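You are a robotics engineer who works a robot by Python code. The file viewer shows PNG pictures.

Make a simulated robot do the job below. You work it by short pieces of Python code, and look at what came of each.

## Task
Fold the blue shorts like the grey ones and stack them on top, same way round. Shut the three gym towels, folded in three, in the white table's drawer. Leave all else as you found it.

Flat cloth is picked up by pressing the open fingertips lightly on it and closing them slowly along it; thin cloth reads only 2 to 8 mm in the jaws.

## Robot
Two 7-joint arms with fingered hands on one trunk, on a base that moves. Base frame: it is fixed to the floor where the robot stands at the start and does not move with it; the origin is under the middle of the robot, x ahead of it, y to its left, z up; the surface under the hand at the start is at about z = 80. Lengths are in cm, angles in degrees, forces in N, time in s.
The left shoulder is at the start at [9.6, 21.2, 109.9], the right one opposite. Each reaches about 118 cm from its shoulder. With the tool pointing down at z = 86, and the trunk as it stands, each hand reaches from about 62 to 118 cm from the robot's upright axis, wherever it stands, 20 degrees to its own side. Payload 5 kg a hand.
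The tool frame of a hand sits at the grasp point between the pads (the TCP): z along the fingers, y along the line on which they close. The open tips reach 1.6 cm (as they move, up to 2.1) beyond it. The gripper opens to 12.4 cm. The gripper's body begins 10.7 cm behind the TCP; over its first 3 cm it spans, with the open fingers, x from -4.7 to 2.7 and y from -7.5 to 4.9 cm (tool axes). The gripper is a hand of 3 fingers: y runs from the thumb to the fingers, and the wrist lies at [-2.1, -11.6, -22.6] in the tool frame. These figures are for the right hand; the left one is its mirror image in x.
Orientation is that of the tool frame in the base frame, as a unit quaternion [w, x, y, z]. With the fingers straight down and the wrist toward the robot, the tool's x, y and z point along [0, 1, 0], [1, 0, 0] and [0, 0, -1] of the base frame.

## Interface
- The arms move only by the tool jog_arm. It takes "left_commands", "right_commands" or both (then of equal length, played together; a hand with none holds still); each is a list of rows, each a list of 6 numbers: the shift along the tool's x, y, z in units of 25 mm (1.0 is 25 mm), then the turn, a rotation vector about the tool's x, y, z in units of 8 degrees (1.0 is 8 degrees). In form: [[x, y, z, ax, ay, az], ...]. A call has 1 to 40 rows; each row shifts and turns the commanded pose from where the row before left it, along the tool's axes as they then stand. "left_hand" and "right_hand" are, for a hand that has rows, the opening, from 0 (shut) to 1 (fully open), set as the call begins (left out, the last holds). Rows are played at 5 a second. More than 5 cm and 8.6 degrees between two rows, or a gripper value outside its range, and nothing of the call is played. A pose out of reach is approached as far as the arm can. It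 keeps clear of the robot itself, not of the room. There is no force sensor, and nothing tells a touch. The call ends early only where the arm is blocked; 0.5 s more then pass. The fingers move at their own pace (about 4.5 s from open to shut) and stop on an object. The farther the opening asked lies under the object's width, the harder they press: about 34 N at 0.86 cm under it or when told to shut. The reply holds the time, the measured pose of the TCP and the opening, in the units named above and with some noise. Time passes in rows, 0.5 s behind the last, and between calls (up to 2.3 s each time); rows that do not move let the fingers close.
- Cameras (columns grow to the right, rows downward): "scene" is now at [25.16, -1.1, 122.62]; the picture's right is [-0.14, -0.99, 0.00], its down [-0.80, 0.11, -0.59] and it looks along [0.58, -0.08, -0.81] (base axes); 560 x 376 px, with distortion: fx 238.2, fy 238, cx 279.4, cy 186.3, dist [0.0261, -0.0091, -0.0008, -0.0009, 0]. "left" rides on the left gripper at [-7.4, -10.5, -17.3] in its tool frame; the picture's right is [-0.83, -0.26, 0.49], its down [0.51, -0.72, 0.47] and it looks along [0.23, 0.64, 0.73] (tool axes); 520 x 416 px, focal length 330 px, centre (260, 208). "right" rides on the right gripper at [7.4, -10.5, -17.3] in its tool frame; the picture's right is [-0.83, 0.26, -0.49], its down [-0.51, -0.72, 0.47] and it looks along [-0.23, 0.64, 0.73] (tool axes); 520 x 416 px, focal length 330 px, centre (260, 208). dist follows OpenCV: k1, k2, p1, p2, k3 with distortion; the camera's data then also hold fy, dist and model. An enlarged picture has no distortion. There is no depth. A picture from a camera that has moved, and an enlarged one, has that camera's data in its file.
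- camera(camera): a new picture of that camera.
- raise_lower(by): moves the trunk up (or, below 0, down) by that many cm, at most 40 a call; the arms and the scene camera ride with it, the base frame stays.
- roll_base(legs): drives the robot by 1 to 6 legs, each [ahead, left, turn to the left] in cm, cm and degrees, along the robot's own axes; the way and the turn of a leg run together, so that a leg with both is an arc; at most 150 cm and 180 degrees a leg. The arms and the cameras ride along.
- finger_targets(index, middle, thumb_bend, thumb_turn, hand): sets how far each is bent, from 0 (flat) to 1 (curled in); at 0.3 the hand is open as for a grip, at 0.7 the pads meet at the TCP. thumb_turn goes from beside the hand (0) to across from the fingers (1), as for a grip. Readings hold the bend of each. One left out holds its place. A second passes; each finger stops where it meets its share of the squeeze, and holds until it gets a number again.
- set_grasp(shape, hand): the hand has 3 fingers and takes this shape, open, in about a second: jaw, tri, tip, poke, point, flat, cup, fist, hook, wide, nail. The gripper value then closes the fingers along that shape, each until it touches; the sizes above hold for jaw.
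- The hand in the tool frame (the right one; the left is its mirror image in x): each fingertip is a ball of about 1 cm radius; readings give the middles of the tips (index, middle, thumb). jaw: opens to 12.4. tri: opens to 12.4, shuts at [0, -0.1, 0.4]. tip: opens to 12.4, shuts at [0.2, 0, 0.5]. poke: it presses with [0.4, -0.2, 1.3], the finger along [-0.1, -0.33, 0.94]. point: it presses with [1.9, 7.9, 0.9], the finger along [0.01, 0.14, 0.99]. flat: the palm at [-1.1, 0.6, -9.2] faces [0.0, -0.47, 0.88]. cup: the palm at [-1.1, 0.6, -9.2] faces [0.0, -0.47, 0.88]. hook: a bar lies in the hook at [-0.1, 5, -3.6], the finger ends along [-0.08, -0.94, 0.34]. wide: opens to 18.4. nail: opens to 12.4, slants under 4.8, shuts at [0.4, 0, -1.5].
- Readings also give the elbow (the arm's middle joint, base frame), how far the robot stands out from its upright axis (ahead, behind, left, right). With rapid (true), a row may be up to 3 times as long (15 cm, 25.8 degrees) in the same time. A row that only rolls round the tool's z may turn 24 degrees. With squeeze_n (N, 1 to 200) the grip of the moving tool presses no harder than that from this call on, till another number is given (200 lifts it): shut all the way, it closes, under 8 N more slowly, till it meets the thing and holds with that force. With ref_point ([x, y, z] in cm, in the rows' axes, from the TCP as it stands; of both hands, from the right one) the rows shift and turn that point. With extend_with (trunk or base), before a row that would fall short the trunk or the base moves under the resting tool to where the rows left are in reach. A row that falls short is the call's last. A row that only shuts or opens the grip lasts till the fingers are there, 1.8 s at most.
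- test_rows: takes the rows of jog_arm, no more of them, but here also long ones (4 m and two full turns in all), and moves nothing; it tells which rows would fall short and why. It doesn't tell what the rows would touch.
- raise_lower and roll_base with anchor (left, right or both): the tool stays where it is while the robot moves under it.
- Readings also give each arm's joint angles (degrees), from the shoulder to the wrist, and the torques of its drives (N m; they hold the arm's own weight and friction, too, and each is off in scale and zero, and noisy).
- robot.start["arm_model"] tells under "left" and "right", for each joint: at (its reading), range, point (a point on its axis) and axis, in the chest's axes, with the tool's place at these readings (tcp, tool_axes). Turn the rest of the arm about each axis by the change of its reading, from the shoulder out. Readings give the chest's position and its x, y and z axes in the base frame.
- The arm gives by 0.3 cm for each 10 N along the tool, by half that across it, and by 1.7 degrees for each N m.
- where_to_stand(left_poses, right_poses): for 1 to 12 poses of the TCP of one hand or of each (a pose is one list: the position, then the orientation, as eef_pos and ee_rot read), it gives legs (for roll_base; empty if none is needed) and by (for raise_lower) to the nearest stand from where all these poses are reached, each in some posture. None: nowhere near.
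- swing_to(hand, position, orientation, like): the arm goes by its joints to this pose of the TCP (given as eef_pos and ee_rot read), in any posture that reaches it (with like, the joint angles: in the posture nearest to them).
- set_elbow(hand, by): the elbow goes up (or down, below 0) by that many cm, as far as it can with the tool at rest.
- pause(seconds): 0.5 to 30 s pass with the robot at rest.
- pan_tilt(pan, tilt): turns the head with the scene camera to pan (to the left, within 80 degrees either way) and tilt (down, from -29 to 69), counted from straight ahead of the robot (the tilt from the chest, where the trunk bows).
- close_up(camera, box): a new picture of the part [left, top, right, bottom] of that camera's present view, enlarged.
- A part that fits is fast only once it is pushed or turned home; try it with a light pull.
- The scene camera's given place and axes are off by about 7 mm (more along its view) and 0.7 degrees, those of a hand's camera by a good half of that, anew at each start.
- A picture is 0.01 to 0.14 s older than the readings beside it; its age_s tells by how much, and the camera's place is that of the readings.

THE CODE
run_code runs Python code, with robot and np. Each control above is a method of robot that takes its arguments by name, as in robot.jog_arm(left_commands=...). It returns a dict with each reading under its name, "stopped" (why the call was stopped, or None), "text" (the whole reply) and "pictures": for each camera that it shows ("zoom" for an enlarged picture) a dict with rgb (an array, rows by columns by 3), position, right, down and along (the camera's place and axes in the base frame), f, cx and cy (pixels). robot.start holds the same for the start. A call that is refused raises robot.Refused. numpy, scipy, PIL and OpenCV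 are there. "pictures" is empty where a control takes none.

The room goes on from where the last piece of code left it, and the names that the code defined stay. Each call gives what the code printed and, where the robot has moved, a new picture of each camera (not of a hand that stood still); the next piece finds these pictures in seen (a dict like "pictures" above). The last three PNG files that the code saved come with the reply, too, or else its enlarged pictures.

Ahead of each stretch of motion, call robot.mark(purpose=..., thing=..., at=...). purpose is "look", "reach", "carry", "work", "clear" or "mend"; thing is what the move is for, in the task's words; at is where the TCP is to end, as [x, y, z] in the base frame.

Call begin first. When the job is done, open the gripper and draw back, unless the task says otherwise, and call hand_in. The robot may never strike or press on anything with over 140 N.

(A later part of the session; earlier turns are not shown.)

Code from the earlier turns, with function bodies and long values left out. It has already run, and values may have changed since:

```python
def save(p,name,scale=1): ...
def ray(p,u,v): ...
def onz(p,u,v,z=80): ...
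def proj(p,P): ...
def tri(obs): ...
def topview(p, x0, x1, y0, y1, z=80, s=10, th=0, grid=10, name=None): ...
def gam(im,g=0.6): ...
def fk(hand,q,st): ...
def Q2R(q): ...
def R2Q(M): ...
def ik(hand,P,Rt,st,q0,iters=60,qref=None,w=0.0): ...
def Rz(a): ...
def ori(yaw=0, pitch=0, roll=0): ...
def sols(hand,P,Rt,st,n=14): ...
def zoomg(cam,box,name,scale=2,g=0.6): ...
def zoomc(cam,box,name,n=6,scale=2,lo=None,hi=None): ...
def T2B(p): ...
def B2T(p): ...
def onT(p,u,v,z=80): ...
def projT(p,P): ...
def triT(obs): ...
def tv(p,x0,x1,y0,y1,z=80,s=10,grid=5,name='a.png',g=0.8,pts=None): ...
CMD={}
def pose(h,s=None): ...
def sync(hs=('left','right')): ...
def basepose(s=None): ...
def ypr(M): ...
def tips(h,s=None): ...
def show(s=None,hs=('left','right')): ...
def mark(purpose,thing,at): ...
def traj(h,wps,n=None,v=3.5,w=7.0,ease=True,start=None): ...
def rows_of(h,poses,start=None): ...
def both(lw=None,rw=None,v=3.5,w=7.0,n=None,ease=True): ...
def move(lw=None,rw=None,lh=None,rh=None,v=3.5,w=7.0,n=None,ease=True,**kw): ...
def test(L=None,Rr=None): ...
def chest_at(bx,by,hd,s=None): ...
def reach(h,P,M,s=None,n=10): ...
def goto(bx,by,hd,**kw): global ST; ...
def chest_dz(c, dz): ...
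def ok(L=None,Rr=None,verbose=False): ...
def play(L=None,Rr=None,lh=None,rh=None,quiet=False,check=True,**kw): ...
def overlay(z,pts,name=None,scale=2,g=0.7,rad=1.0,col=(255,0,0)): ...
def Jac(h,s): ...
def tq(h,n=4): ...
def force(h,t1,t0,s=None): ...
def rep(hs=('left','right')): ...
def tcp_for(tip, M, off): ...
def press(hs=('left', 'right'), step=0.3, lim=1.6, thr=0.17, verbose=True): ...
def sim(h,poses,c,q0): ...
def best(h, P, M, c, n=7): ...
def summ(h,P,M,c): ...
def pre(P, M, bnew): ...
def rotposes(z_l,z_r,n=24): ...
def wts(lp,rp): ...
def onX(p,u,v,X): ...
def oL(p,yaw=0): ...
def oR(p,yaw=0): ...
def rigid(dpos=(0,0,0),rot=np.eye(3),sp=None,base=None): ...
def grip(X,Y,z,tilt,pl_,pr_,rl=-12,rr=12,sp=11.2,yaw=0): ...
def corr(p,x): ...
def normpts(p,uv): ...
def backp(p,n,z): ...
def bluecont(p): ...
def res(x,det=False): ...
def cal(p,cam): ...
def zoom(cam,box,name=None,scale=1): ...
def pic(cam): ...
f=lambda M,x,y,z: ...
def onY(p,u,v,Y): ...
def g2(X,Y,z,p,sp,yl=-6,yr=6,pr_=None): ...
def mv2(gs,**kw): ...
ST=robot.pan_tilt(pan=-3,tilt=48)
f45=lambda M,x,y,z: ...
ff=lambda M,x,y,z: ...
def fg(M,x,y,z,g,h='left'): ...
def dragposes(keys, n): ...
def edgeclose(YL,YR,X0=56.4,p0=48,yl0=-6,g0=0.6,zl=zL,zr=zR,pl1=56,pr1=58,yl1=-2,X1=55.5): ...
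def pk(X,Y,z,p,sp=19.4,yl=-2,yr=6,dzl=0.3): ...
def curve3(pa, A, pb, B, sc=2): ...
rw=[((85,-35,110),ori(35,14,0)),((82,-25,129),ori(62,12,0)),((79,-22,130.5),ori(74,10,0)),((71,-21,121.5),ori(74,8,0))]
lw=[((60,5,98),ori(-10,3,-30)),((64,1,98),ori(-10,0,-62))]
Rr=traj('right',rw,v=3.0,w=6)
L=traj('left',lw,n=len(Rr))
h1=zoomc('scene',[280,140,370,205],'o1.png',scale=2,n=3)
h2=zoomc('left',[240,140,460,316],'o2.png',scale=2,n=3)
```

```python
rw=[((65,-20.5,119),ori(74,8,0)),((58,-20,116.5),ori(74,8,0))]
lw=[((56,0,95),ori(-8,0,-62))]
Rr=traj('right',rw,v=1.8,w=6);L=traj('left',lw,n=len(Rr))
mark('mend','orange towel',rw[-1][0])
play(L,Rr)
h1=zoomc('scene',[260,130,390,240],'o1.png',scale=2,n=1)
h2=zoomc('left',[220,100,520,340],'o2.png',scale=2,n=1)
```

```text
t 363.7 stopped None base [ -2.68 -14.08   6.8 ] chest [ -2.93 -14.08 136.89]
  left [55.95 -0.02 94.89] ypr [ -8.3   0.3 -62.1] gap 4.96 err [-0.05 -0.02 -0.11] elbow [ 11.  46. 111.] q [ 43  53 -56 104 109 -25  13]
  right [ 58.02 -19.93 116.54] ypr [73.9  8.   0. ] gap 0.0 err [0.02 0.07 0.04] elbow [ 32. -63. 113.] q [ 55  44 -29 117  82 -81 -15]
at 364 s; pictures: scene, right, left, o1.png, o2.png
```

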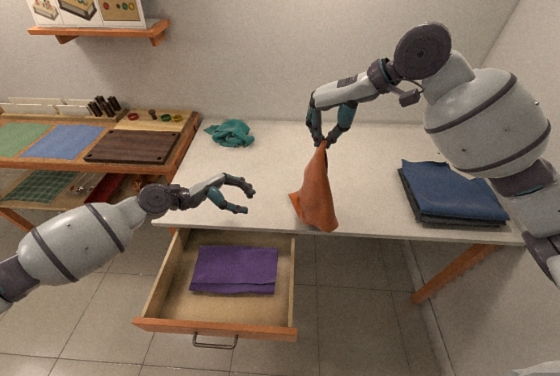

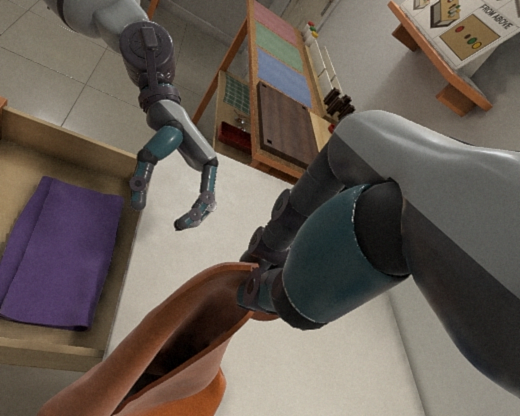

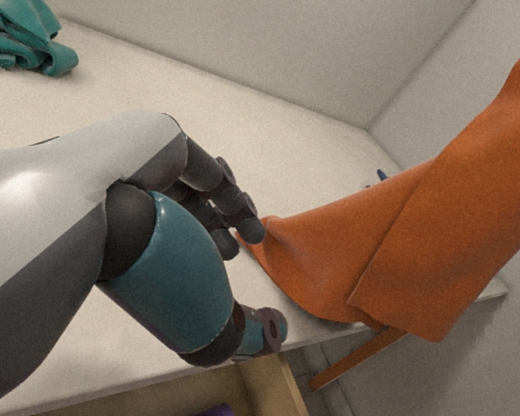

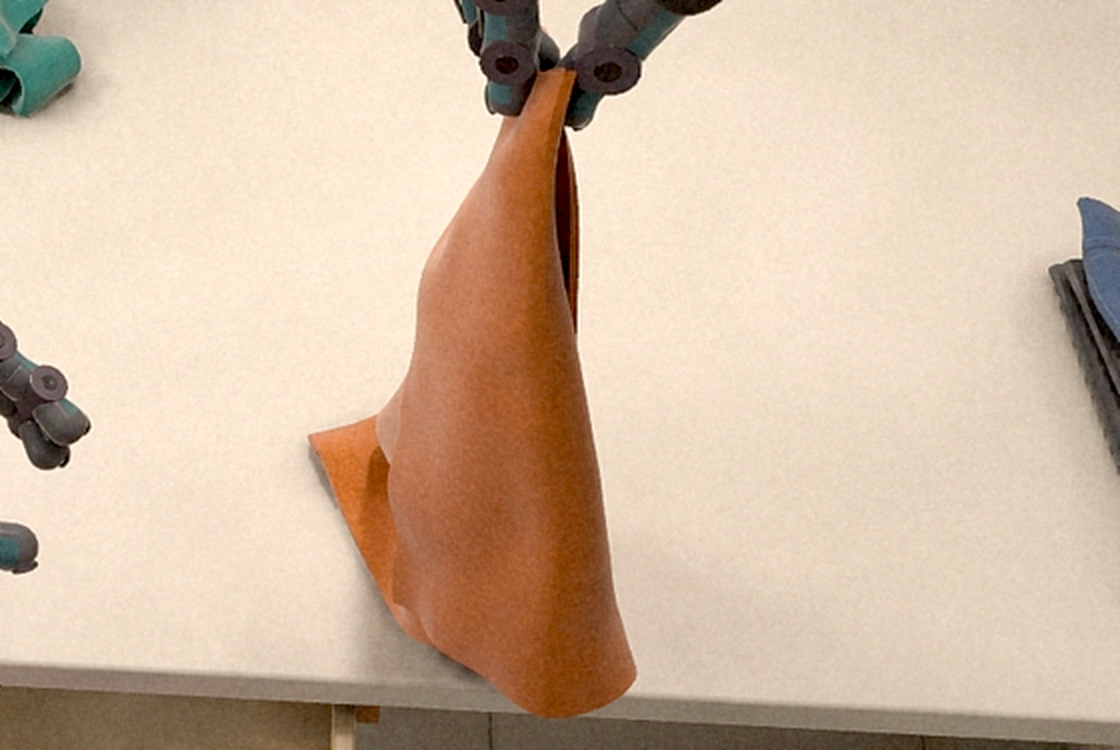

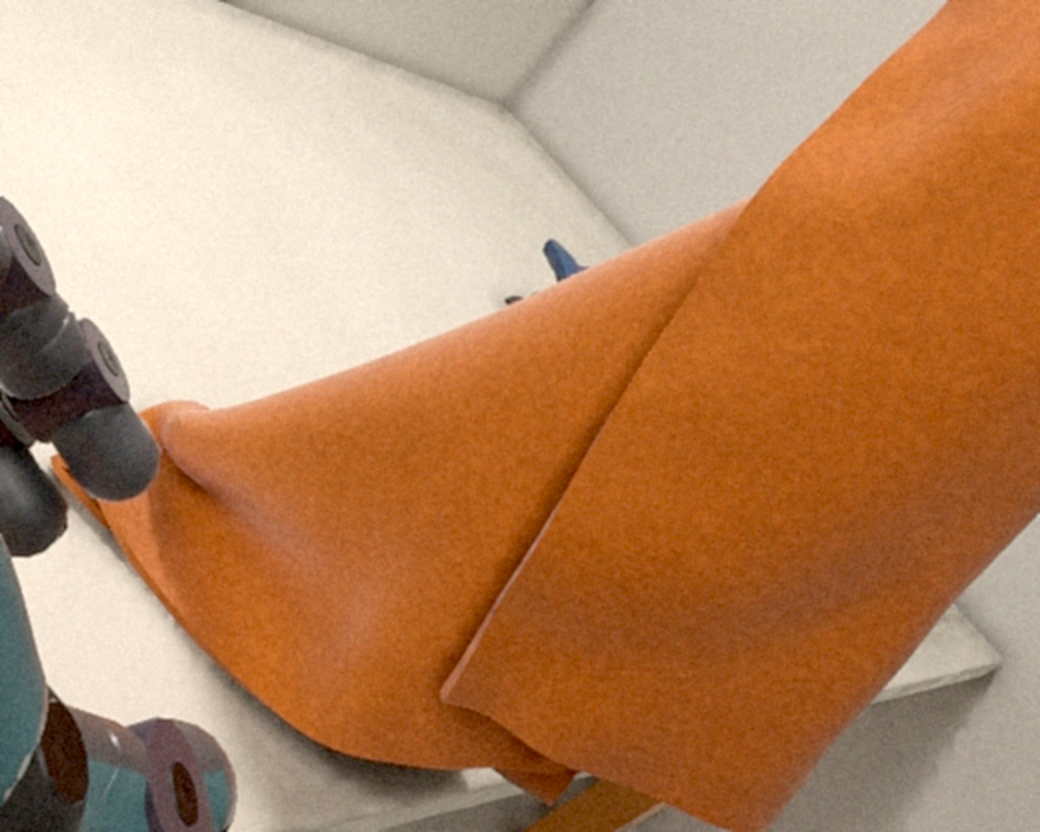

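```python
h1=zoomc('scene',[280,180,360,234],'o1.png',scale=2,n=4)
h2=zoomc('left',[290,220,450,348],'o2.png',scale=2,n=3)
```

```text
at 365 s; pictures: o1.png, o2.png
```

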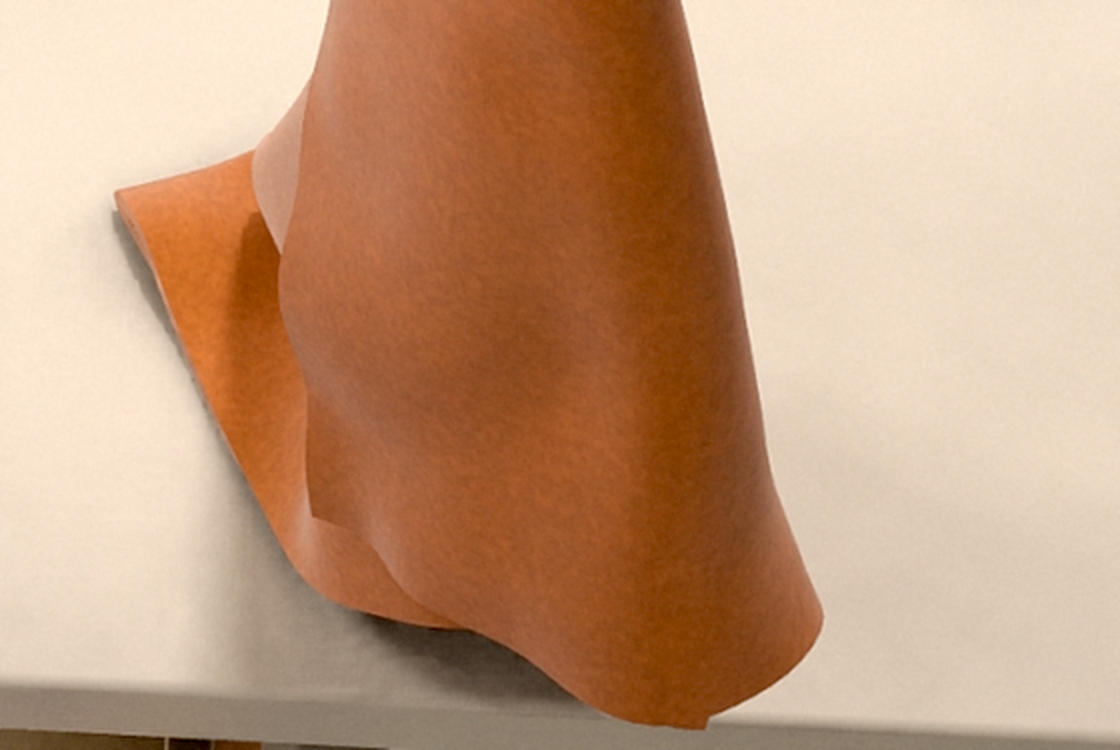

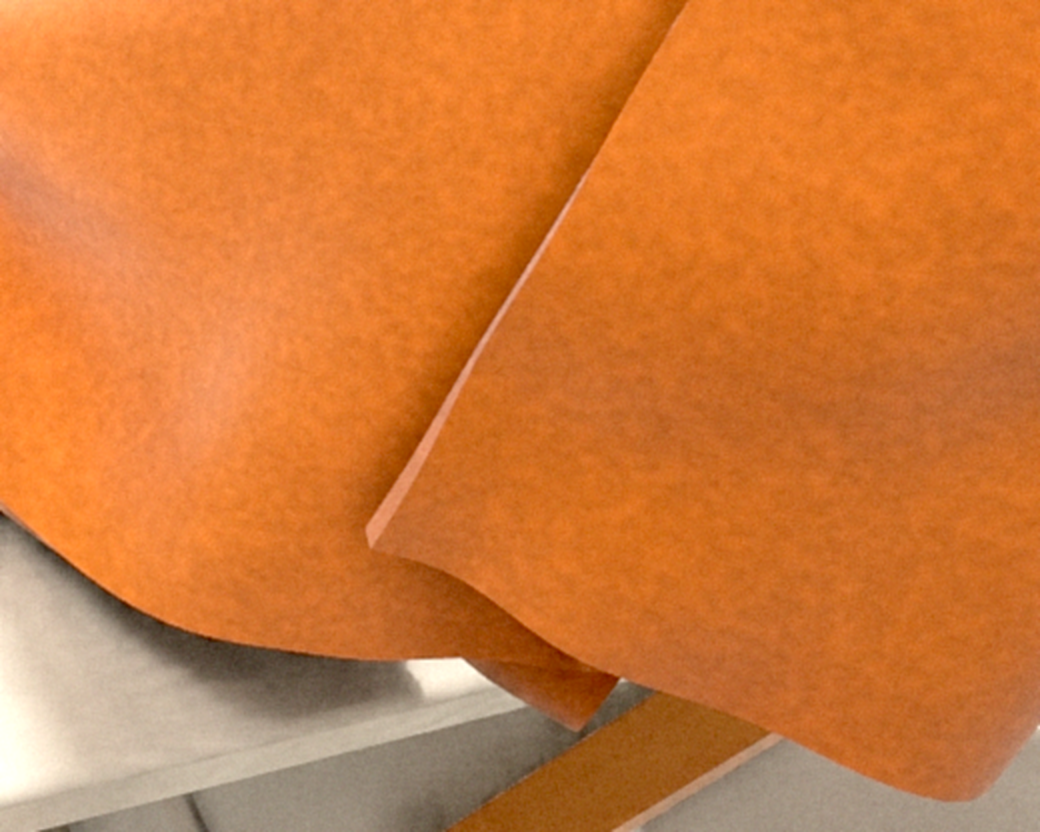

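```python
print('D',triT([(h1,313/2,516/2),(h2,370/2,547/2)]))
print('short edge');curve3(h2,[(415,468),(470,370),(530,265),(600,150),(680,10)],h1,[(313,516),(306,470),(307,400),(292,340),(279,290),(285,240),(298,185),(305,100),(328,0)])
print('long edge');curve3(h2,[(440,568),(520,625),(600,672),(700,705),(850,770),(960,800)],h1,[(313,516),(365,535),(400,585),(450,620),(520,655),(580,700),(640,722),(710,715),(790,668)])
print('ripple');curve3(h2,[(5,512),(100,585),(200,632),(320,655),(450,658),(560,665)],h1,[(200,385),(240,470),(280,545),(310,588),(350,607),(420,625),(470,630)])
print('B',triT([(h1,706/2,728/2),(h2,580/2,730/2)]))
print(onT(h1,117/2,190/2,81).round(1))
```

```text
D (array([ 56.08, -17.49,  87.31]), array([0.14, 0.14]))
short edge
(415, 468) -> [306. 446.] [ 56.6 -17.2  89.2] 0.02
(470, 370) -> [300. 371.] [ 57.2 -16.9  91.2] 0.01
(530, 265) -> [280. 295.] [ 57.7 -16.4  93.5] 0.0
(600, 150) -> [291. 216.] [ 58.3 -16.5  95.5] 0.01
(680, 10) -> [303. 124.] [ 59.2 -16.6  97.7] 0.01
long edge
(440, 568) -> [313. 516.] [ 55.2 -17.4  88.4] 0.05
(520, 625) -> [382. 559.] [ 54.2 -19.   88.2] 0.01
(600, 672) -> [411. 593.] [ 53.  -19.6  88.6] 0.0
(700, 705) -> [438. 611.] [ 51.9 -20.1  89.5] 0.0
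(850, 770) -> [538. 669.] [ 50.3 -22.2  89.9] 0.0
(960, 800) -> [676. 718.] [ 49.3 -25.2  89.6] 0.0
ripple
(5, 512) -> [256. 501.] [ 60.6 -16.4  81.2] 0.0
(100, 585) -> [284. 550.] [ 58.6 -17.   81.9] 0.01
(200, 632) -> [303. 578.] [ 56.9 -17.5  83.2] 0.01
(320, 655) -> [306. 583.] [ 55.3 -17.4  85.4] 0.0
(450, 658) -> [296. 567.] [ 53.9 -17.   88. ] 0.0
(560, 665) -> [290. 559.] [ 52.9 -16.8  89.9] 0.0
B (array([ 53.6 , -27.27,  82.49]), array([0.07, 0.07]))
[ 71.3 -12.4  81. ]
at 365 s; pictures: none, as the robot has not moved
```

```python
rw=[((66,-21,126),ori(45,8,0)),((73,-20,131),ori(-5,8,0)),((75,-19,131),ori(-48,6,0))]
lw=[((50,3,98),ori(15,0,-70)),((50,-1,99),ori(52,0,-80))]
Rr=traj('right',rw,v=3.0,w=6.5);L=traj('left',lw,n=len(Rr))
for h,s in (('left',L),('right',Rr)):
    o=sim(h,s,ST,ST[h+'_joint angles']);print([x[0].round() for x in o[::6]],o[-1][0].round(),o[-1][2][3:].round(),max(x[1] for x in o))
print(len(Rr),ok(L,Rr,True))
```

```text
[array([ 43.,  54., -57., 104., 109., -24.,  15.]), array([ 26.,  60., -46., 119.,  61., -10.,  66.]), array([ -2.,  34., -14., 126.,  29., -25.,  80.]), array([-10.,   5.,  -8., 130.,   5., -27.,  79.])] [-12.  -3.  -8. 129.  -0. -25.  79.] [[-18.   3.  91.]
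 [ -4.   3.  92.]
 [ 25.   4. 101.]
 [ 31.   4. 100.]] 0.028581724064354292
[array([ 56.,  44., -29., 117.,  82., -81., -14.]), array([ 69.,  41., -32., 113.,  62., -88.,  18.]), array([  79.,   32.,  -41.,  108.,   37., -106.,   50.]), array([ 112.,   32.,  -86.,   96.,   57., -110.,  100.])] [ 115.   30.  -91.   92.   62. -113.  108.] [[ 46. -50. 147.]
 [ 54. -38. 149.]
 [ 64. -10. 152.]
 [ 67. -13. 148.]] 0.018574627328949368
every row is in reach
22 True
at 365 s; pictures: scene
```

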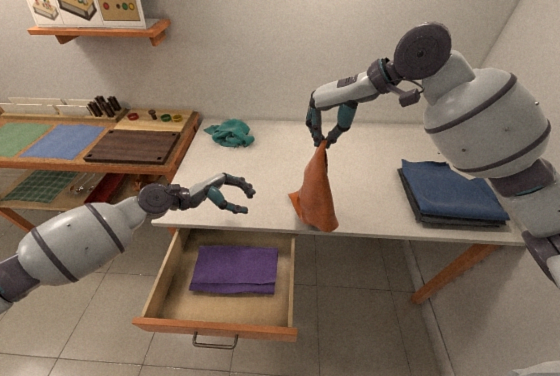

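```python
rw=[((66,-20,125),ori(48,9,0)),((75,-15,129.5),ori(10,12,0)),((78.5,-11,129.5),ori(-24,12,6))]
lw=[((51,5,97),ori(12,0,-68)),((53,2,98),ori(48,0,-78))]
Rr=traj('right',rw,v=2.6,w=5.5);L=traj('left',lw,n=len(Rr))
for h,s in (('left',L),('right',Rr)):
    o=sim(h,s,ST,ST[h+'_joint angles']);print([x[0].round() for x in o[::6]],o[-1][0].round(),o[-1][2][3:].round(),max(x[1] for x in o))
mark('mend','orange towel',rw[-1][0])
play(L,Rr)
h1=zoomc('scene',[210,40,350,200],'o1.png',scale=2,n=1)
```

```text
[array([ 43.,  54., -57., 104., 109., -24.,  14.]), array([ 56.,  68., -83., 117., 109.,   6.,  27.]), array([ 60.,  67., -95., 124., 131.,  35.,  11.]), array([ 55.,  58., -93., 126., 137.,  62.,   6.])] [ 55.  56. -93. 126. 137.  65.   6.] [[ 12.  47. 115.]
 [ 19.  36. 109.]
 [ 29.   8. 101.]
 [ 34.   8. 100.]] 0.024664264156068462
[array([ 56.,  44., -29., 117.,  82., -81., -14.]), array([ 67.,  40., -32., 113.,  64., -85.,  12.]), array([ 77.,  30., -41., 106.,  37., -96.,  41.]), array([  81.,   19.,  -46.,   97.,   18., -110.,   65.])] [  81.   18.  -47.   96.   16. -112.   68.] [[ 47. -42. 123.]
 [ 54. -31. 131.]
 [ 62.  -9. 149.]
 [ 66. -10. 145.]] 0.023346187996109845
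t 369.9 stopped None base [ -2.68 -14.08   6.8 ] chest [ -2.91 -14.09 136.88]
  left [52.94  2.07 97.93] ypr [ 47.9   0.3 -78. ] gap 4.96 err [-0.06  0.07 -0.07] elbow [ 10.  47. 113.] q [ 48  56 -85 126 136  62   2]
  right [ 78.55 -11.   129.56] ypr [-24.   12.2   6. ] gap 0.0 err [ 0.05 -0.    0.06] elbow [ 47. -42. 123.] q [  81   18  -47   96   16 -112   67]
at 370 s; pictures: scene, right, left, o1.png
```

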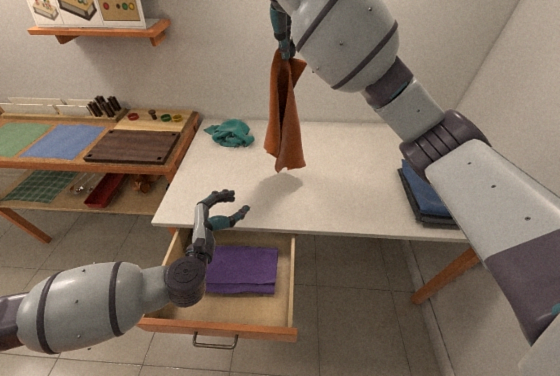

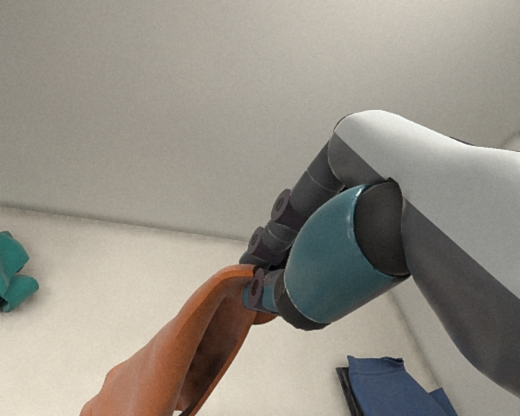

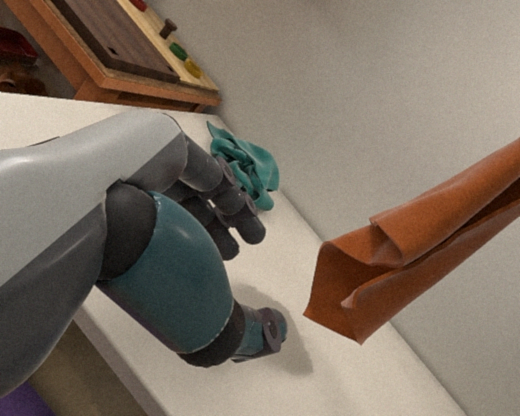

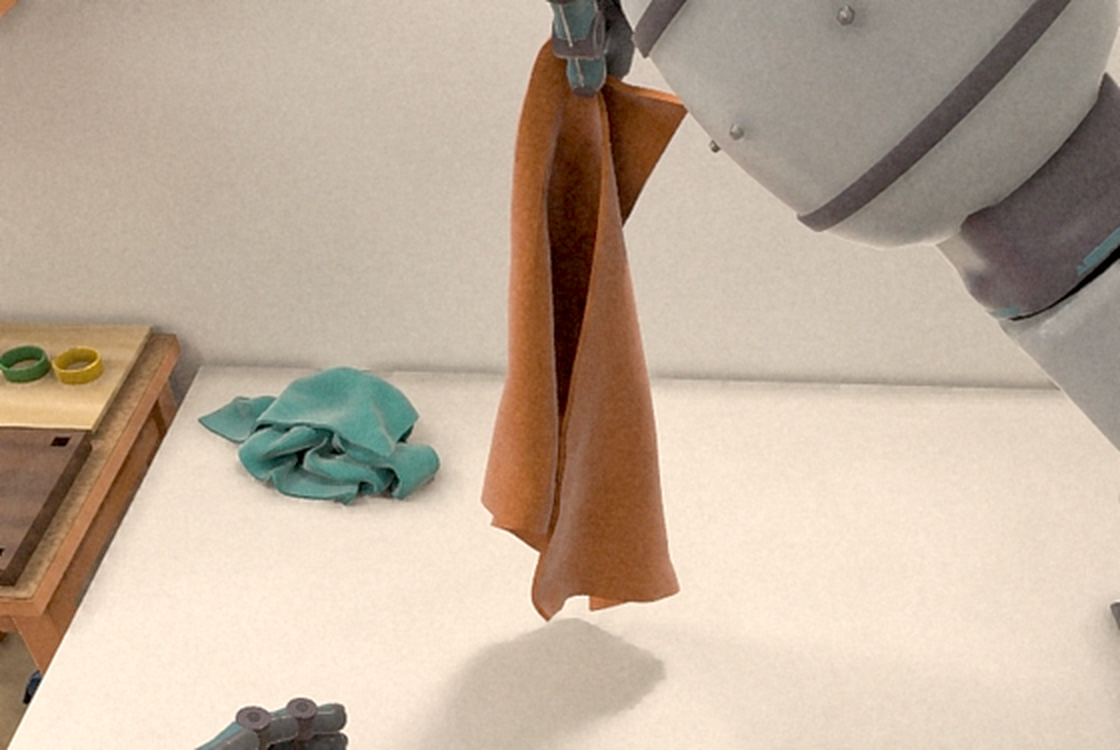

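```python
for i in range(6):
    p=pic('left');a=p['rgb'].astype(int);m=(a[...,0]-a[...,2]>45)&(a[...,0]>1.7*a[...,1]);m[:140]=0;m[:,:290]=0
    yy,xx=np.nonzero(m);print(round(xx.mean(),1),round(yy.mean(),1))
h1=zoomc('scene',[245,110,325,180],'o1.png',scale=2,n=2)
h2=zoomc('left',[280,190,480,350],'o2.png',scale=2,n=2)
```

```text
402.7 251.8
402.2 252.0
401.8 251.7
401.2 251.6
401.5 250.8
400.5 251.1
at 374 s; pictures: o1.png, o2.png
```

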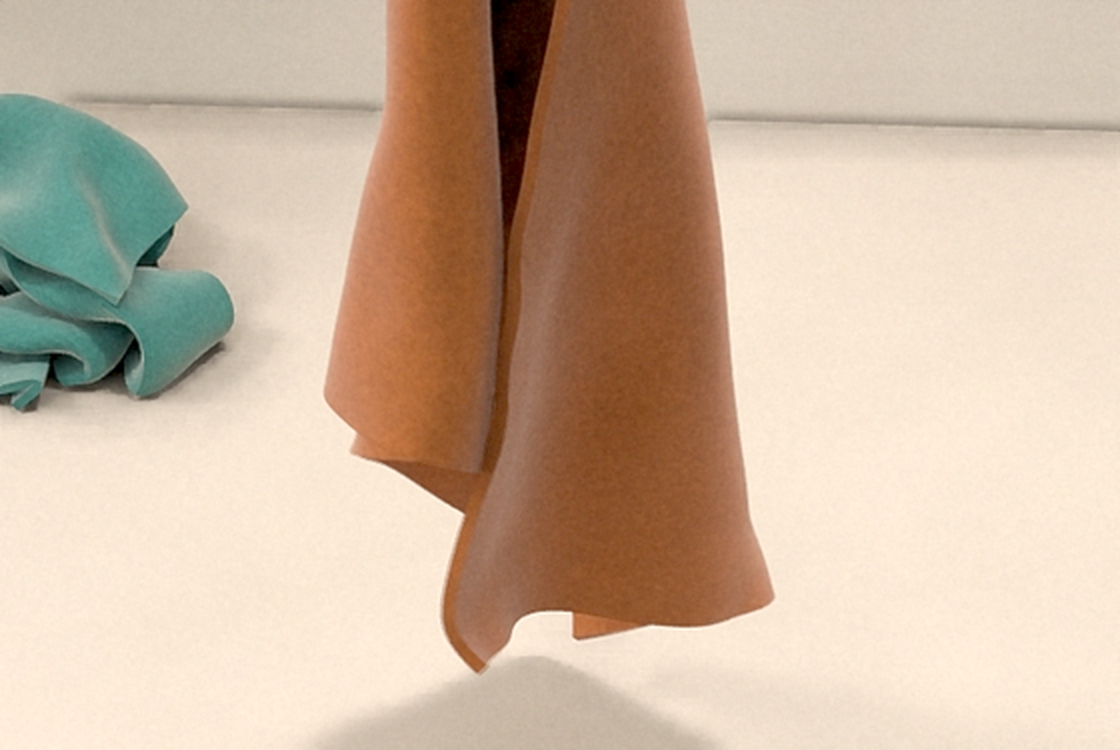

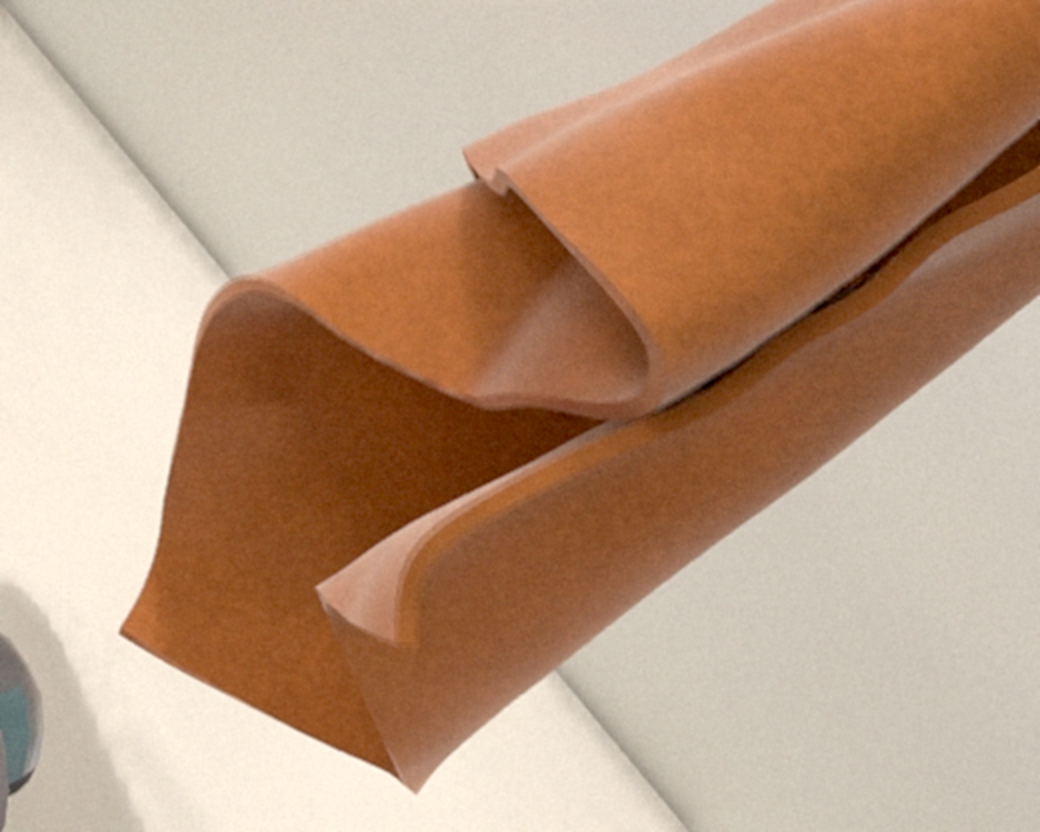

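```python
print('B',triT([(h1,483/2,671/2),(h2,403/2,645/2)]))
print('bend',triT([(h1,520/2,618/2),(h2,318/2,588/2)]))
print('right',triT([(h1,773/2,598/2),(h2,416/2,793/2)]))
print('C',triT([(h1,577/2,639/2),(h2,121/2,632/2)]))
print('fold2',triT([(h1,455/2,468/2),(h2,650/2,370/2)]))
print('long edge');curve3(h2,[(408,580),(440,535),(520,487),(650,425),(800,335)],h1,[(483,671),(455,635),(449,590),(462,535),(490,460),(508,350),(520,230),(545,90)])
print(tips('left'))
```

```text
B (array([66.69, -9.08, 96.65]), array([0.34, 0.34]))
bend (array([72.87, -9.75, 93.36]), array([0.12, 0.12]))
right (array([ 79.07, -18.5 ,  89.08]), array([0.05, 0.05]))
C (array([ 82.38, -11.36,  83.45]), array([0.04, 0.04]))
fold2 (array([ 68.92,  -8.05, 103.18]), array([0.08, 0.08]))
long edge
(408, 580) -> [471. 656.] [67.1 -8.5 97.2] 0.01
(440, 535) -> [455. 632.] [67.  -8.  98.3] 0.01
(520, 487) -> [449. 593.] [ 66.7  -7.9 100.2] 0.0
(650, 425) -> [470. 513.] [ 67.6  -8.5 102.7] 0.01
(800, 335) -> [502. 389.] [ 69.7  -9.4 105.6] 0.01
[[55.6   4.02 98.58]
 [55.29  4.34 96.25]
 [50.77 -0.72 97.92]]
at 374 s; pictures: none, as the robot has not moved
```

```python
M=ori(66,0,-82);zt=M[:,2];P=np.array([69.0,-8.7,98.2])
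lw=[(P-9*zt,ori(62,0,-81)),(P-4*zt,M),(P,M)]
L=traj('left',lw,v=2.4)
o=sim('left',L,ST,ST['left_joint angles']);print(o[-1][0].round(),o[-1][2][3:].round())
mark('reach','orange towel',P)
play(L,None)
h2=zoomc('left',[200,180,400,340],'o2.png',scale=2,n=1)
```

```text
[ 52.  27. -79. 104. 142.  80.  -3.] [[ 24.  29. 104.]
 [ 32.  17. 101.]
 [ 44. -10.  99.]
 [ 49.  -9.  99.]]
t 376.4 stopped None base [ -2.68 -14.08   6.8 ] chest [ -2.93 -14.1  136.89]
  left [68.97 -8.77 98.16] ypr [ 65.9   0.2 -82. ] gap 4.95 err [-0.03 -0.07 -0.04] elbow [ 24.  29. 104.] q [ 52  27 -80 104 142  80  -3]
at 376 s; pictures: scene, left, o2.png
```

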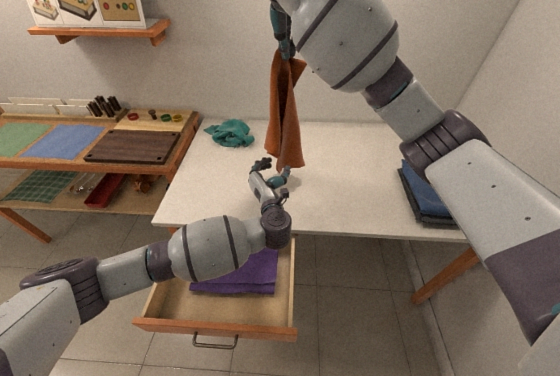

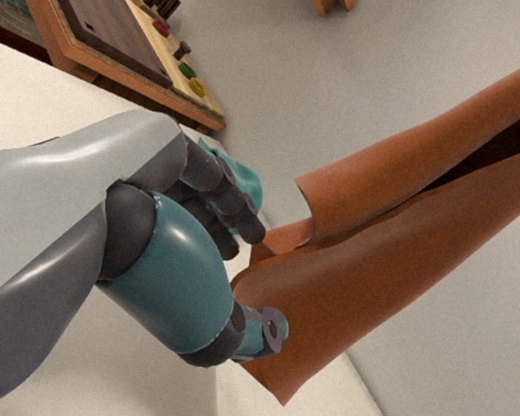

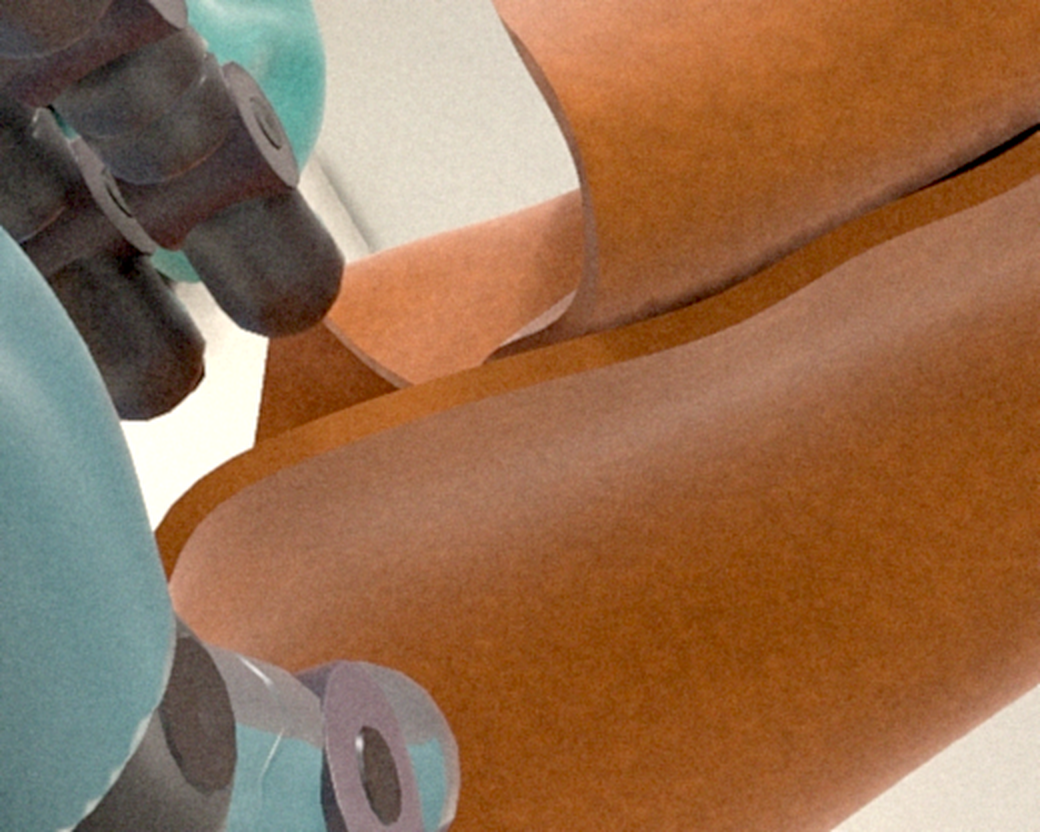

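```python
mark('reach','orange towel',CMD['left'][0])
play([CMD['left']]*8,None,lh=0.0)
print(tips('left'))
def pair(mid,az,el,d):
    u=np.array([np.cos(np.radians(el))*np.cos(np.radians(az)),np.cos(np.radians(el))*np.sin(np.radians(az)),np.sin(np.radians(el))])
    return np.array(mid)-u*d/2,np.array(mid)+u*d/2
ks=[((76,-9,114.5),-25,50,31.5,ori(62,3,-60),ori(-18,15,6)),((79,-7.5,114),-30,24,31.5,ori(56,6,-35),ori(-12,18,4)),((81,-6,113),-30,0,31.5,ori(52,10,-12),ori(-8,22,0))]
lw=[(pair(*k[:4])[0],k[4]) for k in ks];rw=[(pair(*k[:4])[1],k[5]) for k in ks]
print(np.array([w[0] for w in lw]).round(1),np.array([w[0] for w in rw]).round(1))
L,Rr=both(lw,rw,v=2.6,w=6)
for h,s in (('left',L),('right',Rr)):
    o=sim(h,s,ST,ST[h+'_joint angles']);print([x[0].round() for x in o[::5]],o[-1][0].round(),o[-1][2][3:].round(),max(x[1] for x in o))
print(len(Rr),ok(L,Rr,True))
h2=zoomc('left',[200,180,400,340],'o2.png',scale=2,n=1)
```

```text
t 380.1 stopped None base [ -2.68 -14.08   6.8 ] chest [ -2.93 -14.1  136.89]
  left [68.94 -8.74 98.15] ypr [ 65.8   0.2 -81.9] gap 0.0 err [-0.06 -0.04 -0.05] elbow [ 24.  29. 104.] q [ 52  27 -80 104 142  80  -3]
[[ 69.69  -8.49  99.05]
 [ 69.29  -8.66  96.96]
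 [ 68.71 -10.09  98.3 ]]
[[ 66.8  -4.7 102.4]
 [ 66.5  -0.3 107.6]
 [ 67.4   1.9 113. ]] [[ 85.2 -13.3 126.6]
 [ 91.5 -14.7 120.4]
 [ 94.6 -13.9 113. ]]
[array([ 53.,  28., -80., 105., 143.,  80.,  -5.]), array([ 36.,  22., -44., 118., 162.,  83., -63.]), array([  41.,    4.,  -27.,  116.,  160.,  106., -112.])] [  45.   -2.  -24.  111.  151.  112. -127.] [[ 27.   8.  99.]
 [ 37.   3. 108.]
 [ 53.  -6. 132.]
 [ 56.  -3. 129.]] 0.020395572834502537
[array([  81.,   18.,  -47.,   95.,   16., -111.,   67.]), array([ 79.,  21., -47.,  87.,  16., -94.,  60.]), array([ 76.,  21., -51.,  78.,  12., -78.,  56.])] [ 74.  20. -53.  75.   9. -73.  57.] [[ 45. -44. 118.]
 [ 57. -35. 121.]
 [ 75. -13. 130.]
 [ 80. -14. 127.]] 0.019662919341776077
every row is in reach
14 True
at 380 s; pictures: scene, left, o2.png
```

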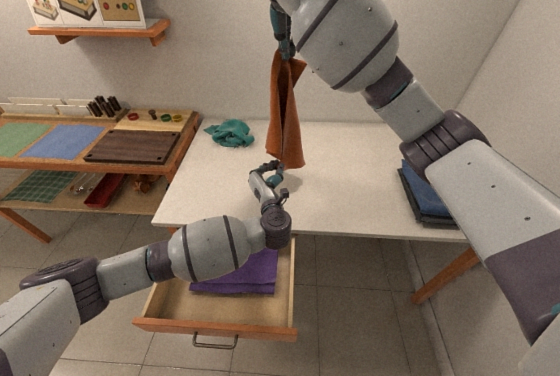

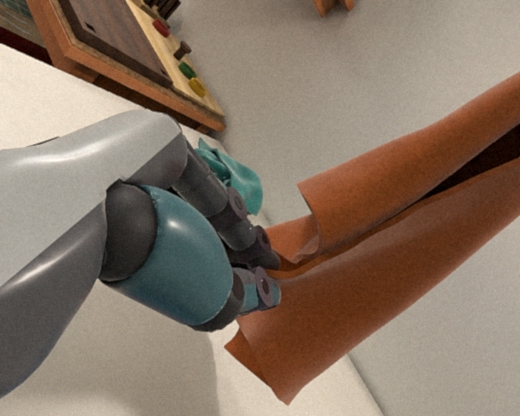

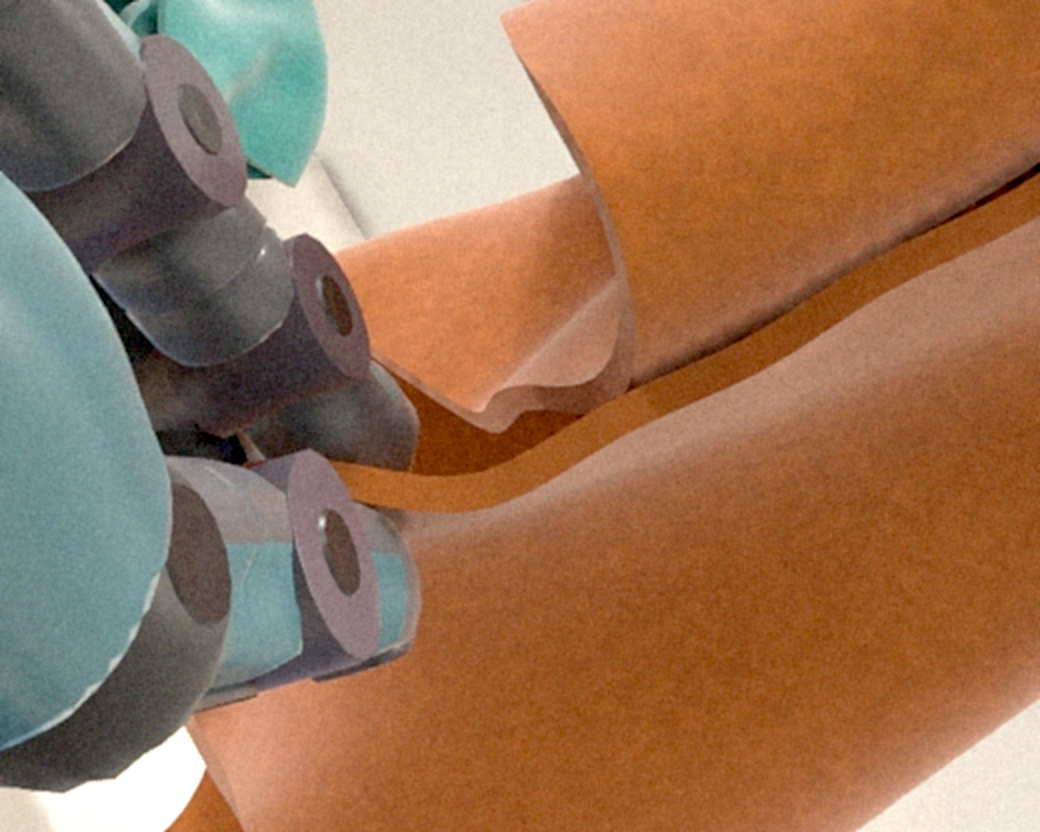

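```python
ks=[((76,-9,114.5),-25,50,31.5,ori(60,0,-72),ori(-18,15,6)),((79,-7.5,114),-30,24,31.5,ori(54,0,-63),ori(-12,18,4)),((81,-6,112),-30,0,31.5,ori(50,0,-56),ori(-8,22,0))]
ks2=[((80.5,-7.5,106),-29,0,31.5,ori(50,0,-55),ori(-6,22,0)),((78,-17,96),-25,0,31.5,ori(50,2,-54),ori(0,20,0)),((75.5,-26,86.5),-22,0,31.5,ori(50,5,-52),ori(6,18,0)),((74.5,-29.5,83.6),-21,0,31.5,ori(50,8,-50),ori(8,18,0))]
def kw(ks): return [(pair(*k[:4])[0],k[4]) for k in ks],[(pair(*k[:4])[1],k[5]) for k in ks]
lw,rw=kw(ks+ks2)
print(np.array([w[0] for w in lw]).round(1),np.array([w[0] for w in rw]).round(1))
L,Rr=both(lw,rw,v=2.6,w=6)
for h,s in (('left',L),('right',Rr)):
    o=sim(h,s,ST,ST[h+'_joint angles']);print([x[0].round() for x in o[::5]],o[-1][0].round(),o[-1][2][3:].round(),max(x[1] for x in o))
print(len(Rr),ok(L,Rr,True))
```

```text
[[ 66.8  -4.7 102.4]
 [ 66.5  -0.3 107.6]
 [ 67.4   1.9 112. ]
 [ 66.7   0.1 106. ]
 [ 63.7 -10.3  96. ]
 [ 60.9 -20.1  86.5]
 [ 59.8 -23.9  83.6]] [[ 85.2 -13.3 126.6]
 [ 91.5 -14.7 120.4]
 [ 94.6 -13.9 112. ]
 [ 94.3 -15.1 106. ]
 [ 92.3 -23.7  96. ]
 [ 90.1 -31.9  86.5]
 [ 89.2 -35.1  83.6]]
[array([ 52.,  28., -80., 105., 143.,  80.,  -4.]), array([ 35.,  30., -46., 120., 161.,  68., -46.]), array([  22.,   -7.,  -12.,  122.,  161.,   72., -106.]), array([  14.,   -5.,  -18.,  118.,  161.,   61., -102.]), array([  7., -10., -23., 111., 149.,  50., -97.]), array([  2., -16., -27., 101., 130.,  41., -88.])] [  2. -17. -27.  99. 127.  41. -87.] [[ -5.  -9.  91.]
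 [  8. -14.  90.]
 [ 37. -22.  95.]
 [ 42. -21.  92.]] 5.362045017870849
[array([  81.,   18.,  -47.,   95.,   16., -111.,   67.]), array([ 79.,  21., -47.,  87.,  16., -94.,  60.]), array([ 75.,  20., -52.,  76.,  11., -75.,  57.]), array([ 67.,  25., -54.,  76.,   9., -63.,  57.]), array([ 60.,  34., -55.,  77.,  15., -49.,  53.]), array([ 56.,  40., -57.,  73.,  21., -35.,  47.])] [ 55.  40. -57.  72.  22. -33.  46.] [[ 33. -60. 111.]
 [ 47. -55. 106.]
 [ 72. -40. 101.]
 [ 76. -39.  98.]] 0.026774780375307013
left hand would fall short: row 7, 8, 9 (row 7: joint 5 at its end (1 is at the shoulder); short by 1.1 cm and 2.0 degrees; another posture of the arm reaches the last pose; with extend_with the robot looks for a place from which the rows are in reach)
28 False
at 380 s; pictures: scene
```

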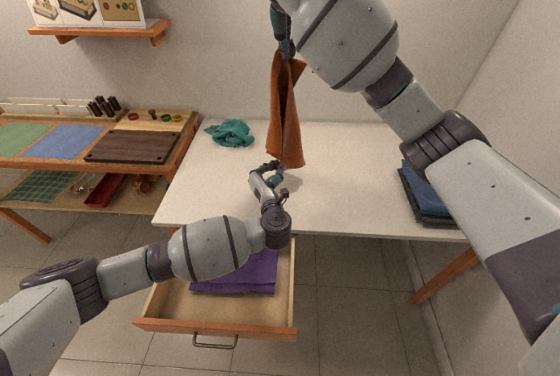

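```python
ks=[((77,-7,115),-45,50,31.5,ori(25,0,-80),ori(-18,16,6)),((80,-4,114),-52,24,31.5,ori(8,0,-62),ori(-12,22,4)),((85,-2,113),-48,5,31.5,ori(18,6,-32),ori(-5,30,0)),((89,-3,110),-41,0,31.5,ori(36,10,-16),ori(0,35,0))]
ks2=[((88,-5,105),-40,0,31.5,ori(40,12,-14),ori(4,35,0)),((81.5,-12.5,96),-40,0,31.5,ori(40,16,-14),ori(12,30,0)),((75,-20.5,86.8),-40,0,31.5,ori(40,22,-14),ori(20,26,0)),((72.5,-23.5,83.8),-40,0,31.5,ori(40,25,-14),ori(24,25,0))]
lw,rw=kw(ks+ks2)
print(np.array([w[0] for w in lw]).round(1),np.array([w[0] for w in rw]).round(1))
L,Rr=both(lw,rw,v=2.6,w=6)
for h,s in (('left',L),('right',Rr)):
    o=sim(h,s,ST,ST[h+'_joint angles']);print(np.array([x[0].round() for x in o[::3]]),o[-1][0].round(),o[-1][2][3:].round(),max(x[1] for x in o))
print(len(Rr),ok(L,Rr,True))
```

```text
[[ 69.8   0.2 102.9]
 [ 71.1   7.3 107.6]
 [ 74.5   9.7 111.6]
 [ 77.1   7.3 110. ]
 [ 75.9   5.1 105. ]
 [ 69.4  -2.4  96. ]
 [ 62.9 -10.4  86.8]
 [ 60.4 -13.4  83.8]] [[ 84.2 -14.2 127.1]
 [ 88.9 -15.3 120.4]
 [ 95.5 -13.7 114.4]
 [100.9 -13.3 110. ]
 [100.1 -15.1 105. ]
 [ 93.6 -22.6  96. ]
 [ 87.1 -30.6  86.8]
 [ 84.6 -33.6  83.8]]
[[  52.   28.  -80.  104.  142.   79.   -3.]
 [  54.   33.  -81.  106.  144.   70.   -2.]
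 [  59.   43.  -82.  108.  145.   47.    2.]
 [  63.   51.  -80.  103.  140.   18.    9.]
 [  86.   56.  -99.   99.  150.   -0.    3.]
 [ 121.   48. -137.  101.  153.    6.   10.]
 [ 122.   46. -137.   98.  153.    6.    3.]
 [ 119.   44. -137.   97.  153.   15.    2.]
 [ 113.   41. -137.  101.  153.   37.   -4.]
 [ -62.  141.   34.  109.  160.   42.   -6.]
 [ -62.  141.   32.  115.  160.   44.   -7.]
 [ -62.  141.   31.  119.  160.   44.   -8.]
 [ -62.  141.   30.  122.  160.   43.  -10.]
 [ -62.  141.   29.  123.  160.   43.  -11.]] [-62. 141.  29. 123. 160.  43. -11.] [[ 30.  40. 145.]
 [ 35.  33. 133.]
 [ 39.  13. 111.]
 [ 43.  11. 108.]] 24.815257926460212
[[  81.   18.  -47.   96.   16. -112.   67.]
 [  80.   20.  -47.   94.   16. -107.   65.]
 [  79.   22.  -47.   92.   16.  -97.   61.]
 [  75.   24.  -49.   90.   13.  -87.   60.]
 [  74.   24.  -52.   84.    8.  -76.   59.]
 [  73.   22.  -55.   76.    3.  -64.   60.]
 [  72.   20.  -56.   67.   -1.  -50.   61.]
 [  69.   23.  -57.   68.   -0.  -43.   61.]
 [  66.   28.  -58.   72.    4.  -40.   59.]
 [  63.   34.  -59.   76.    8.  -36.   57.]
 [  61.   39.  -61.   78.   12.  -31.   55.]
 [  59.   43.  -64.   79.   15.  -25.   53.]
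 [  58.   47.  -67.   79.   19.  -19.   51.]
 [  58.   49.  -70.   78.   21.  -15.   50.]] [ 58.  49. -70.  78.  21. -15.  50.] [[ 31. -65. 114.]
 [ 44. -60. 109.]
 [ 67. -44.  99.]
 [ 72. -42.  97.]] 0.02892068333810819
every row is in reach
41 True
at 380 s; pictures: scene
```

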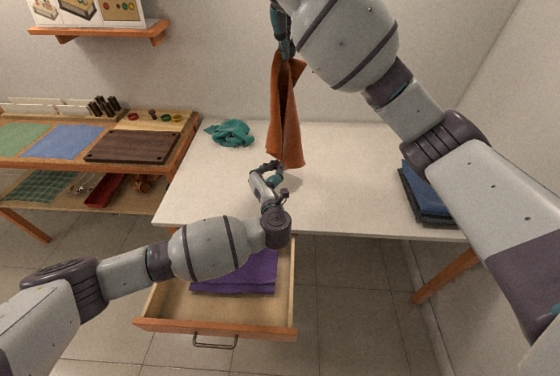

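```python
ks=[((76,-7,114),-50,52,31.5,ori(25,0,-80),ori(-18,16,6)),((78,-5,112.5),-65,32,31.5,ori(-12,0,-68),ori(-12,20,4)),((82,-4,112),-62,12,31.5,ori(-8,4,-36),ori(-6,26,0)),((86,-3.5,111),-52,2,31.5,ori(12,8,-14),ori(-2,32,0)),((89,-3.5,109),-43,0,31.5,ori(30,10,-8),ori(0,35,0))]
ks2=[((88,-5,105),-42,0,31.5,ori(34,10,-8),ori(4,35,0)),((81.5,-12.5,96),-41,0,31.5,ori(36,13,-8),ori(12,30,0)),((75,-20.5,86.8),-40,0,31.5,ori(36,18,-8),ori(20,26,0)),((72.5,-23.5,83.8),-40,0,31.5,ori(36,20,-8),ori(24,25,0))]
lw,rw=kw(ks+ks2)
L,Rr=both(lw,rw,v=2.8,w=7.5)
for h,s in (('left',L),):
    o=sim(h,s,ST,ST[h+'_joint angles']);print(np.array([x[0].round() for x in o[::2]]),o[-1][0].round(),o[-1][2][3:].round(),max(x[1] for x in o))
print(len(Rr),ok(L,Rr,True))
```

```text
[[  52.   28.  -80.  104.  142.   79.   -3.]
 [  54.   32.  -80.  106.  143.   72.   -2.]
 [  56.   39.  -81.  108.  145.   59.    0.]
 [  60.   47.  -82.  106.  143.   37.    5.]
 [  60.   51.  -76.  101.  132.   12.   15.]
 [  52.   48.  -56.   91.  124.  -18.   12.]
 [  57.   43.  -53.   79.  127.  -42.    3.]
 [  65.   45.  -58.   79.  119.  -44.    6.]
 [  74.   48.  -66.   85.  103.  -41.   17.]
 [  82.   50.  -75.   92.   79.  -41.   40.]
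 [  86.   48.  -79.   98.   55.  -51.   63.]
 [  88.   43.  -81.  100.   41.  -66.   78.]
 [  88.   37.  -83.   98.   34.  -80.   90.]
 [  85.   34.  -85.   99.   29.  -84.   97.]
 [  82.   32.  -87.  102.   24.  -87.  103.]
 [  79.   30.  -90.  103.   20.  -91.  108.]
 [  76.   27.  -92.  104.   14.  -94.  112.]
 [  73.   23.  -95.  103.   10.  -97.  116.]
 [  71.   20.  -98.  102.    6.  -99.  118.]
 [  69.   18.  -99.  101.    4. -101.  120.]
 [  69.   17. -100.  101.    3. -101.  121.]] [  69.   17. -100.  101.    3. -101.  121.] [[ 34.  22. 111.]
 [ 39.   9. 107.]
 [ 42. -20. 101.]
 [ 47. -18.  98.]] 0.02990739403001554
every row is in reach
41 True
at 380 s; pictures: scene
```

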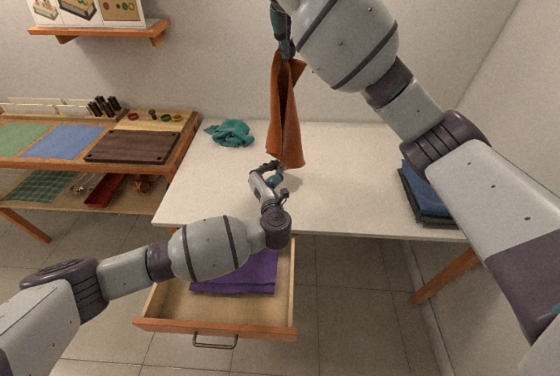

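```python
lw,rw=kw(ks)
mark('work','orange towel',lw[-1][0])
move(lw,rw,v=2.8,w=7.5)
h1=zoomc('scene',[190,60,350,200],'o1.png',scale=2,n=1)
```

```text
t 386.0 stopped None base [ -2.68 -14.08   6.8 ] chest [ -2.94 -14.09 136.9 ]
  left [ 77.42   7.09 109.04] ypr [30.  10.2 -7.9] gap 0.0 err [-0.06 -0.15  0.04] elbow [ 33.  37. 128.] q [ 88  37 -82  98  33 -80  89]
  right [100.54 -14.19 109.03] ypr [-0.4 34.9  0.3] gap 0.0 err [0.02 0.06 0.03] elbow [ 44. -44. 116.] q [ 71  20 -54  68  -2 -50  60]
at 386 s; pictures: scene, right, left, o1.png
```

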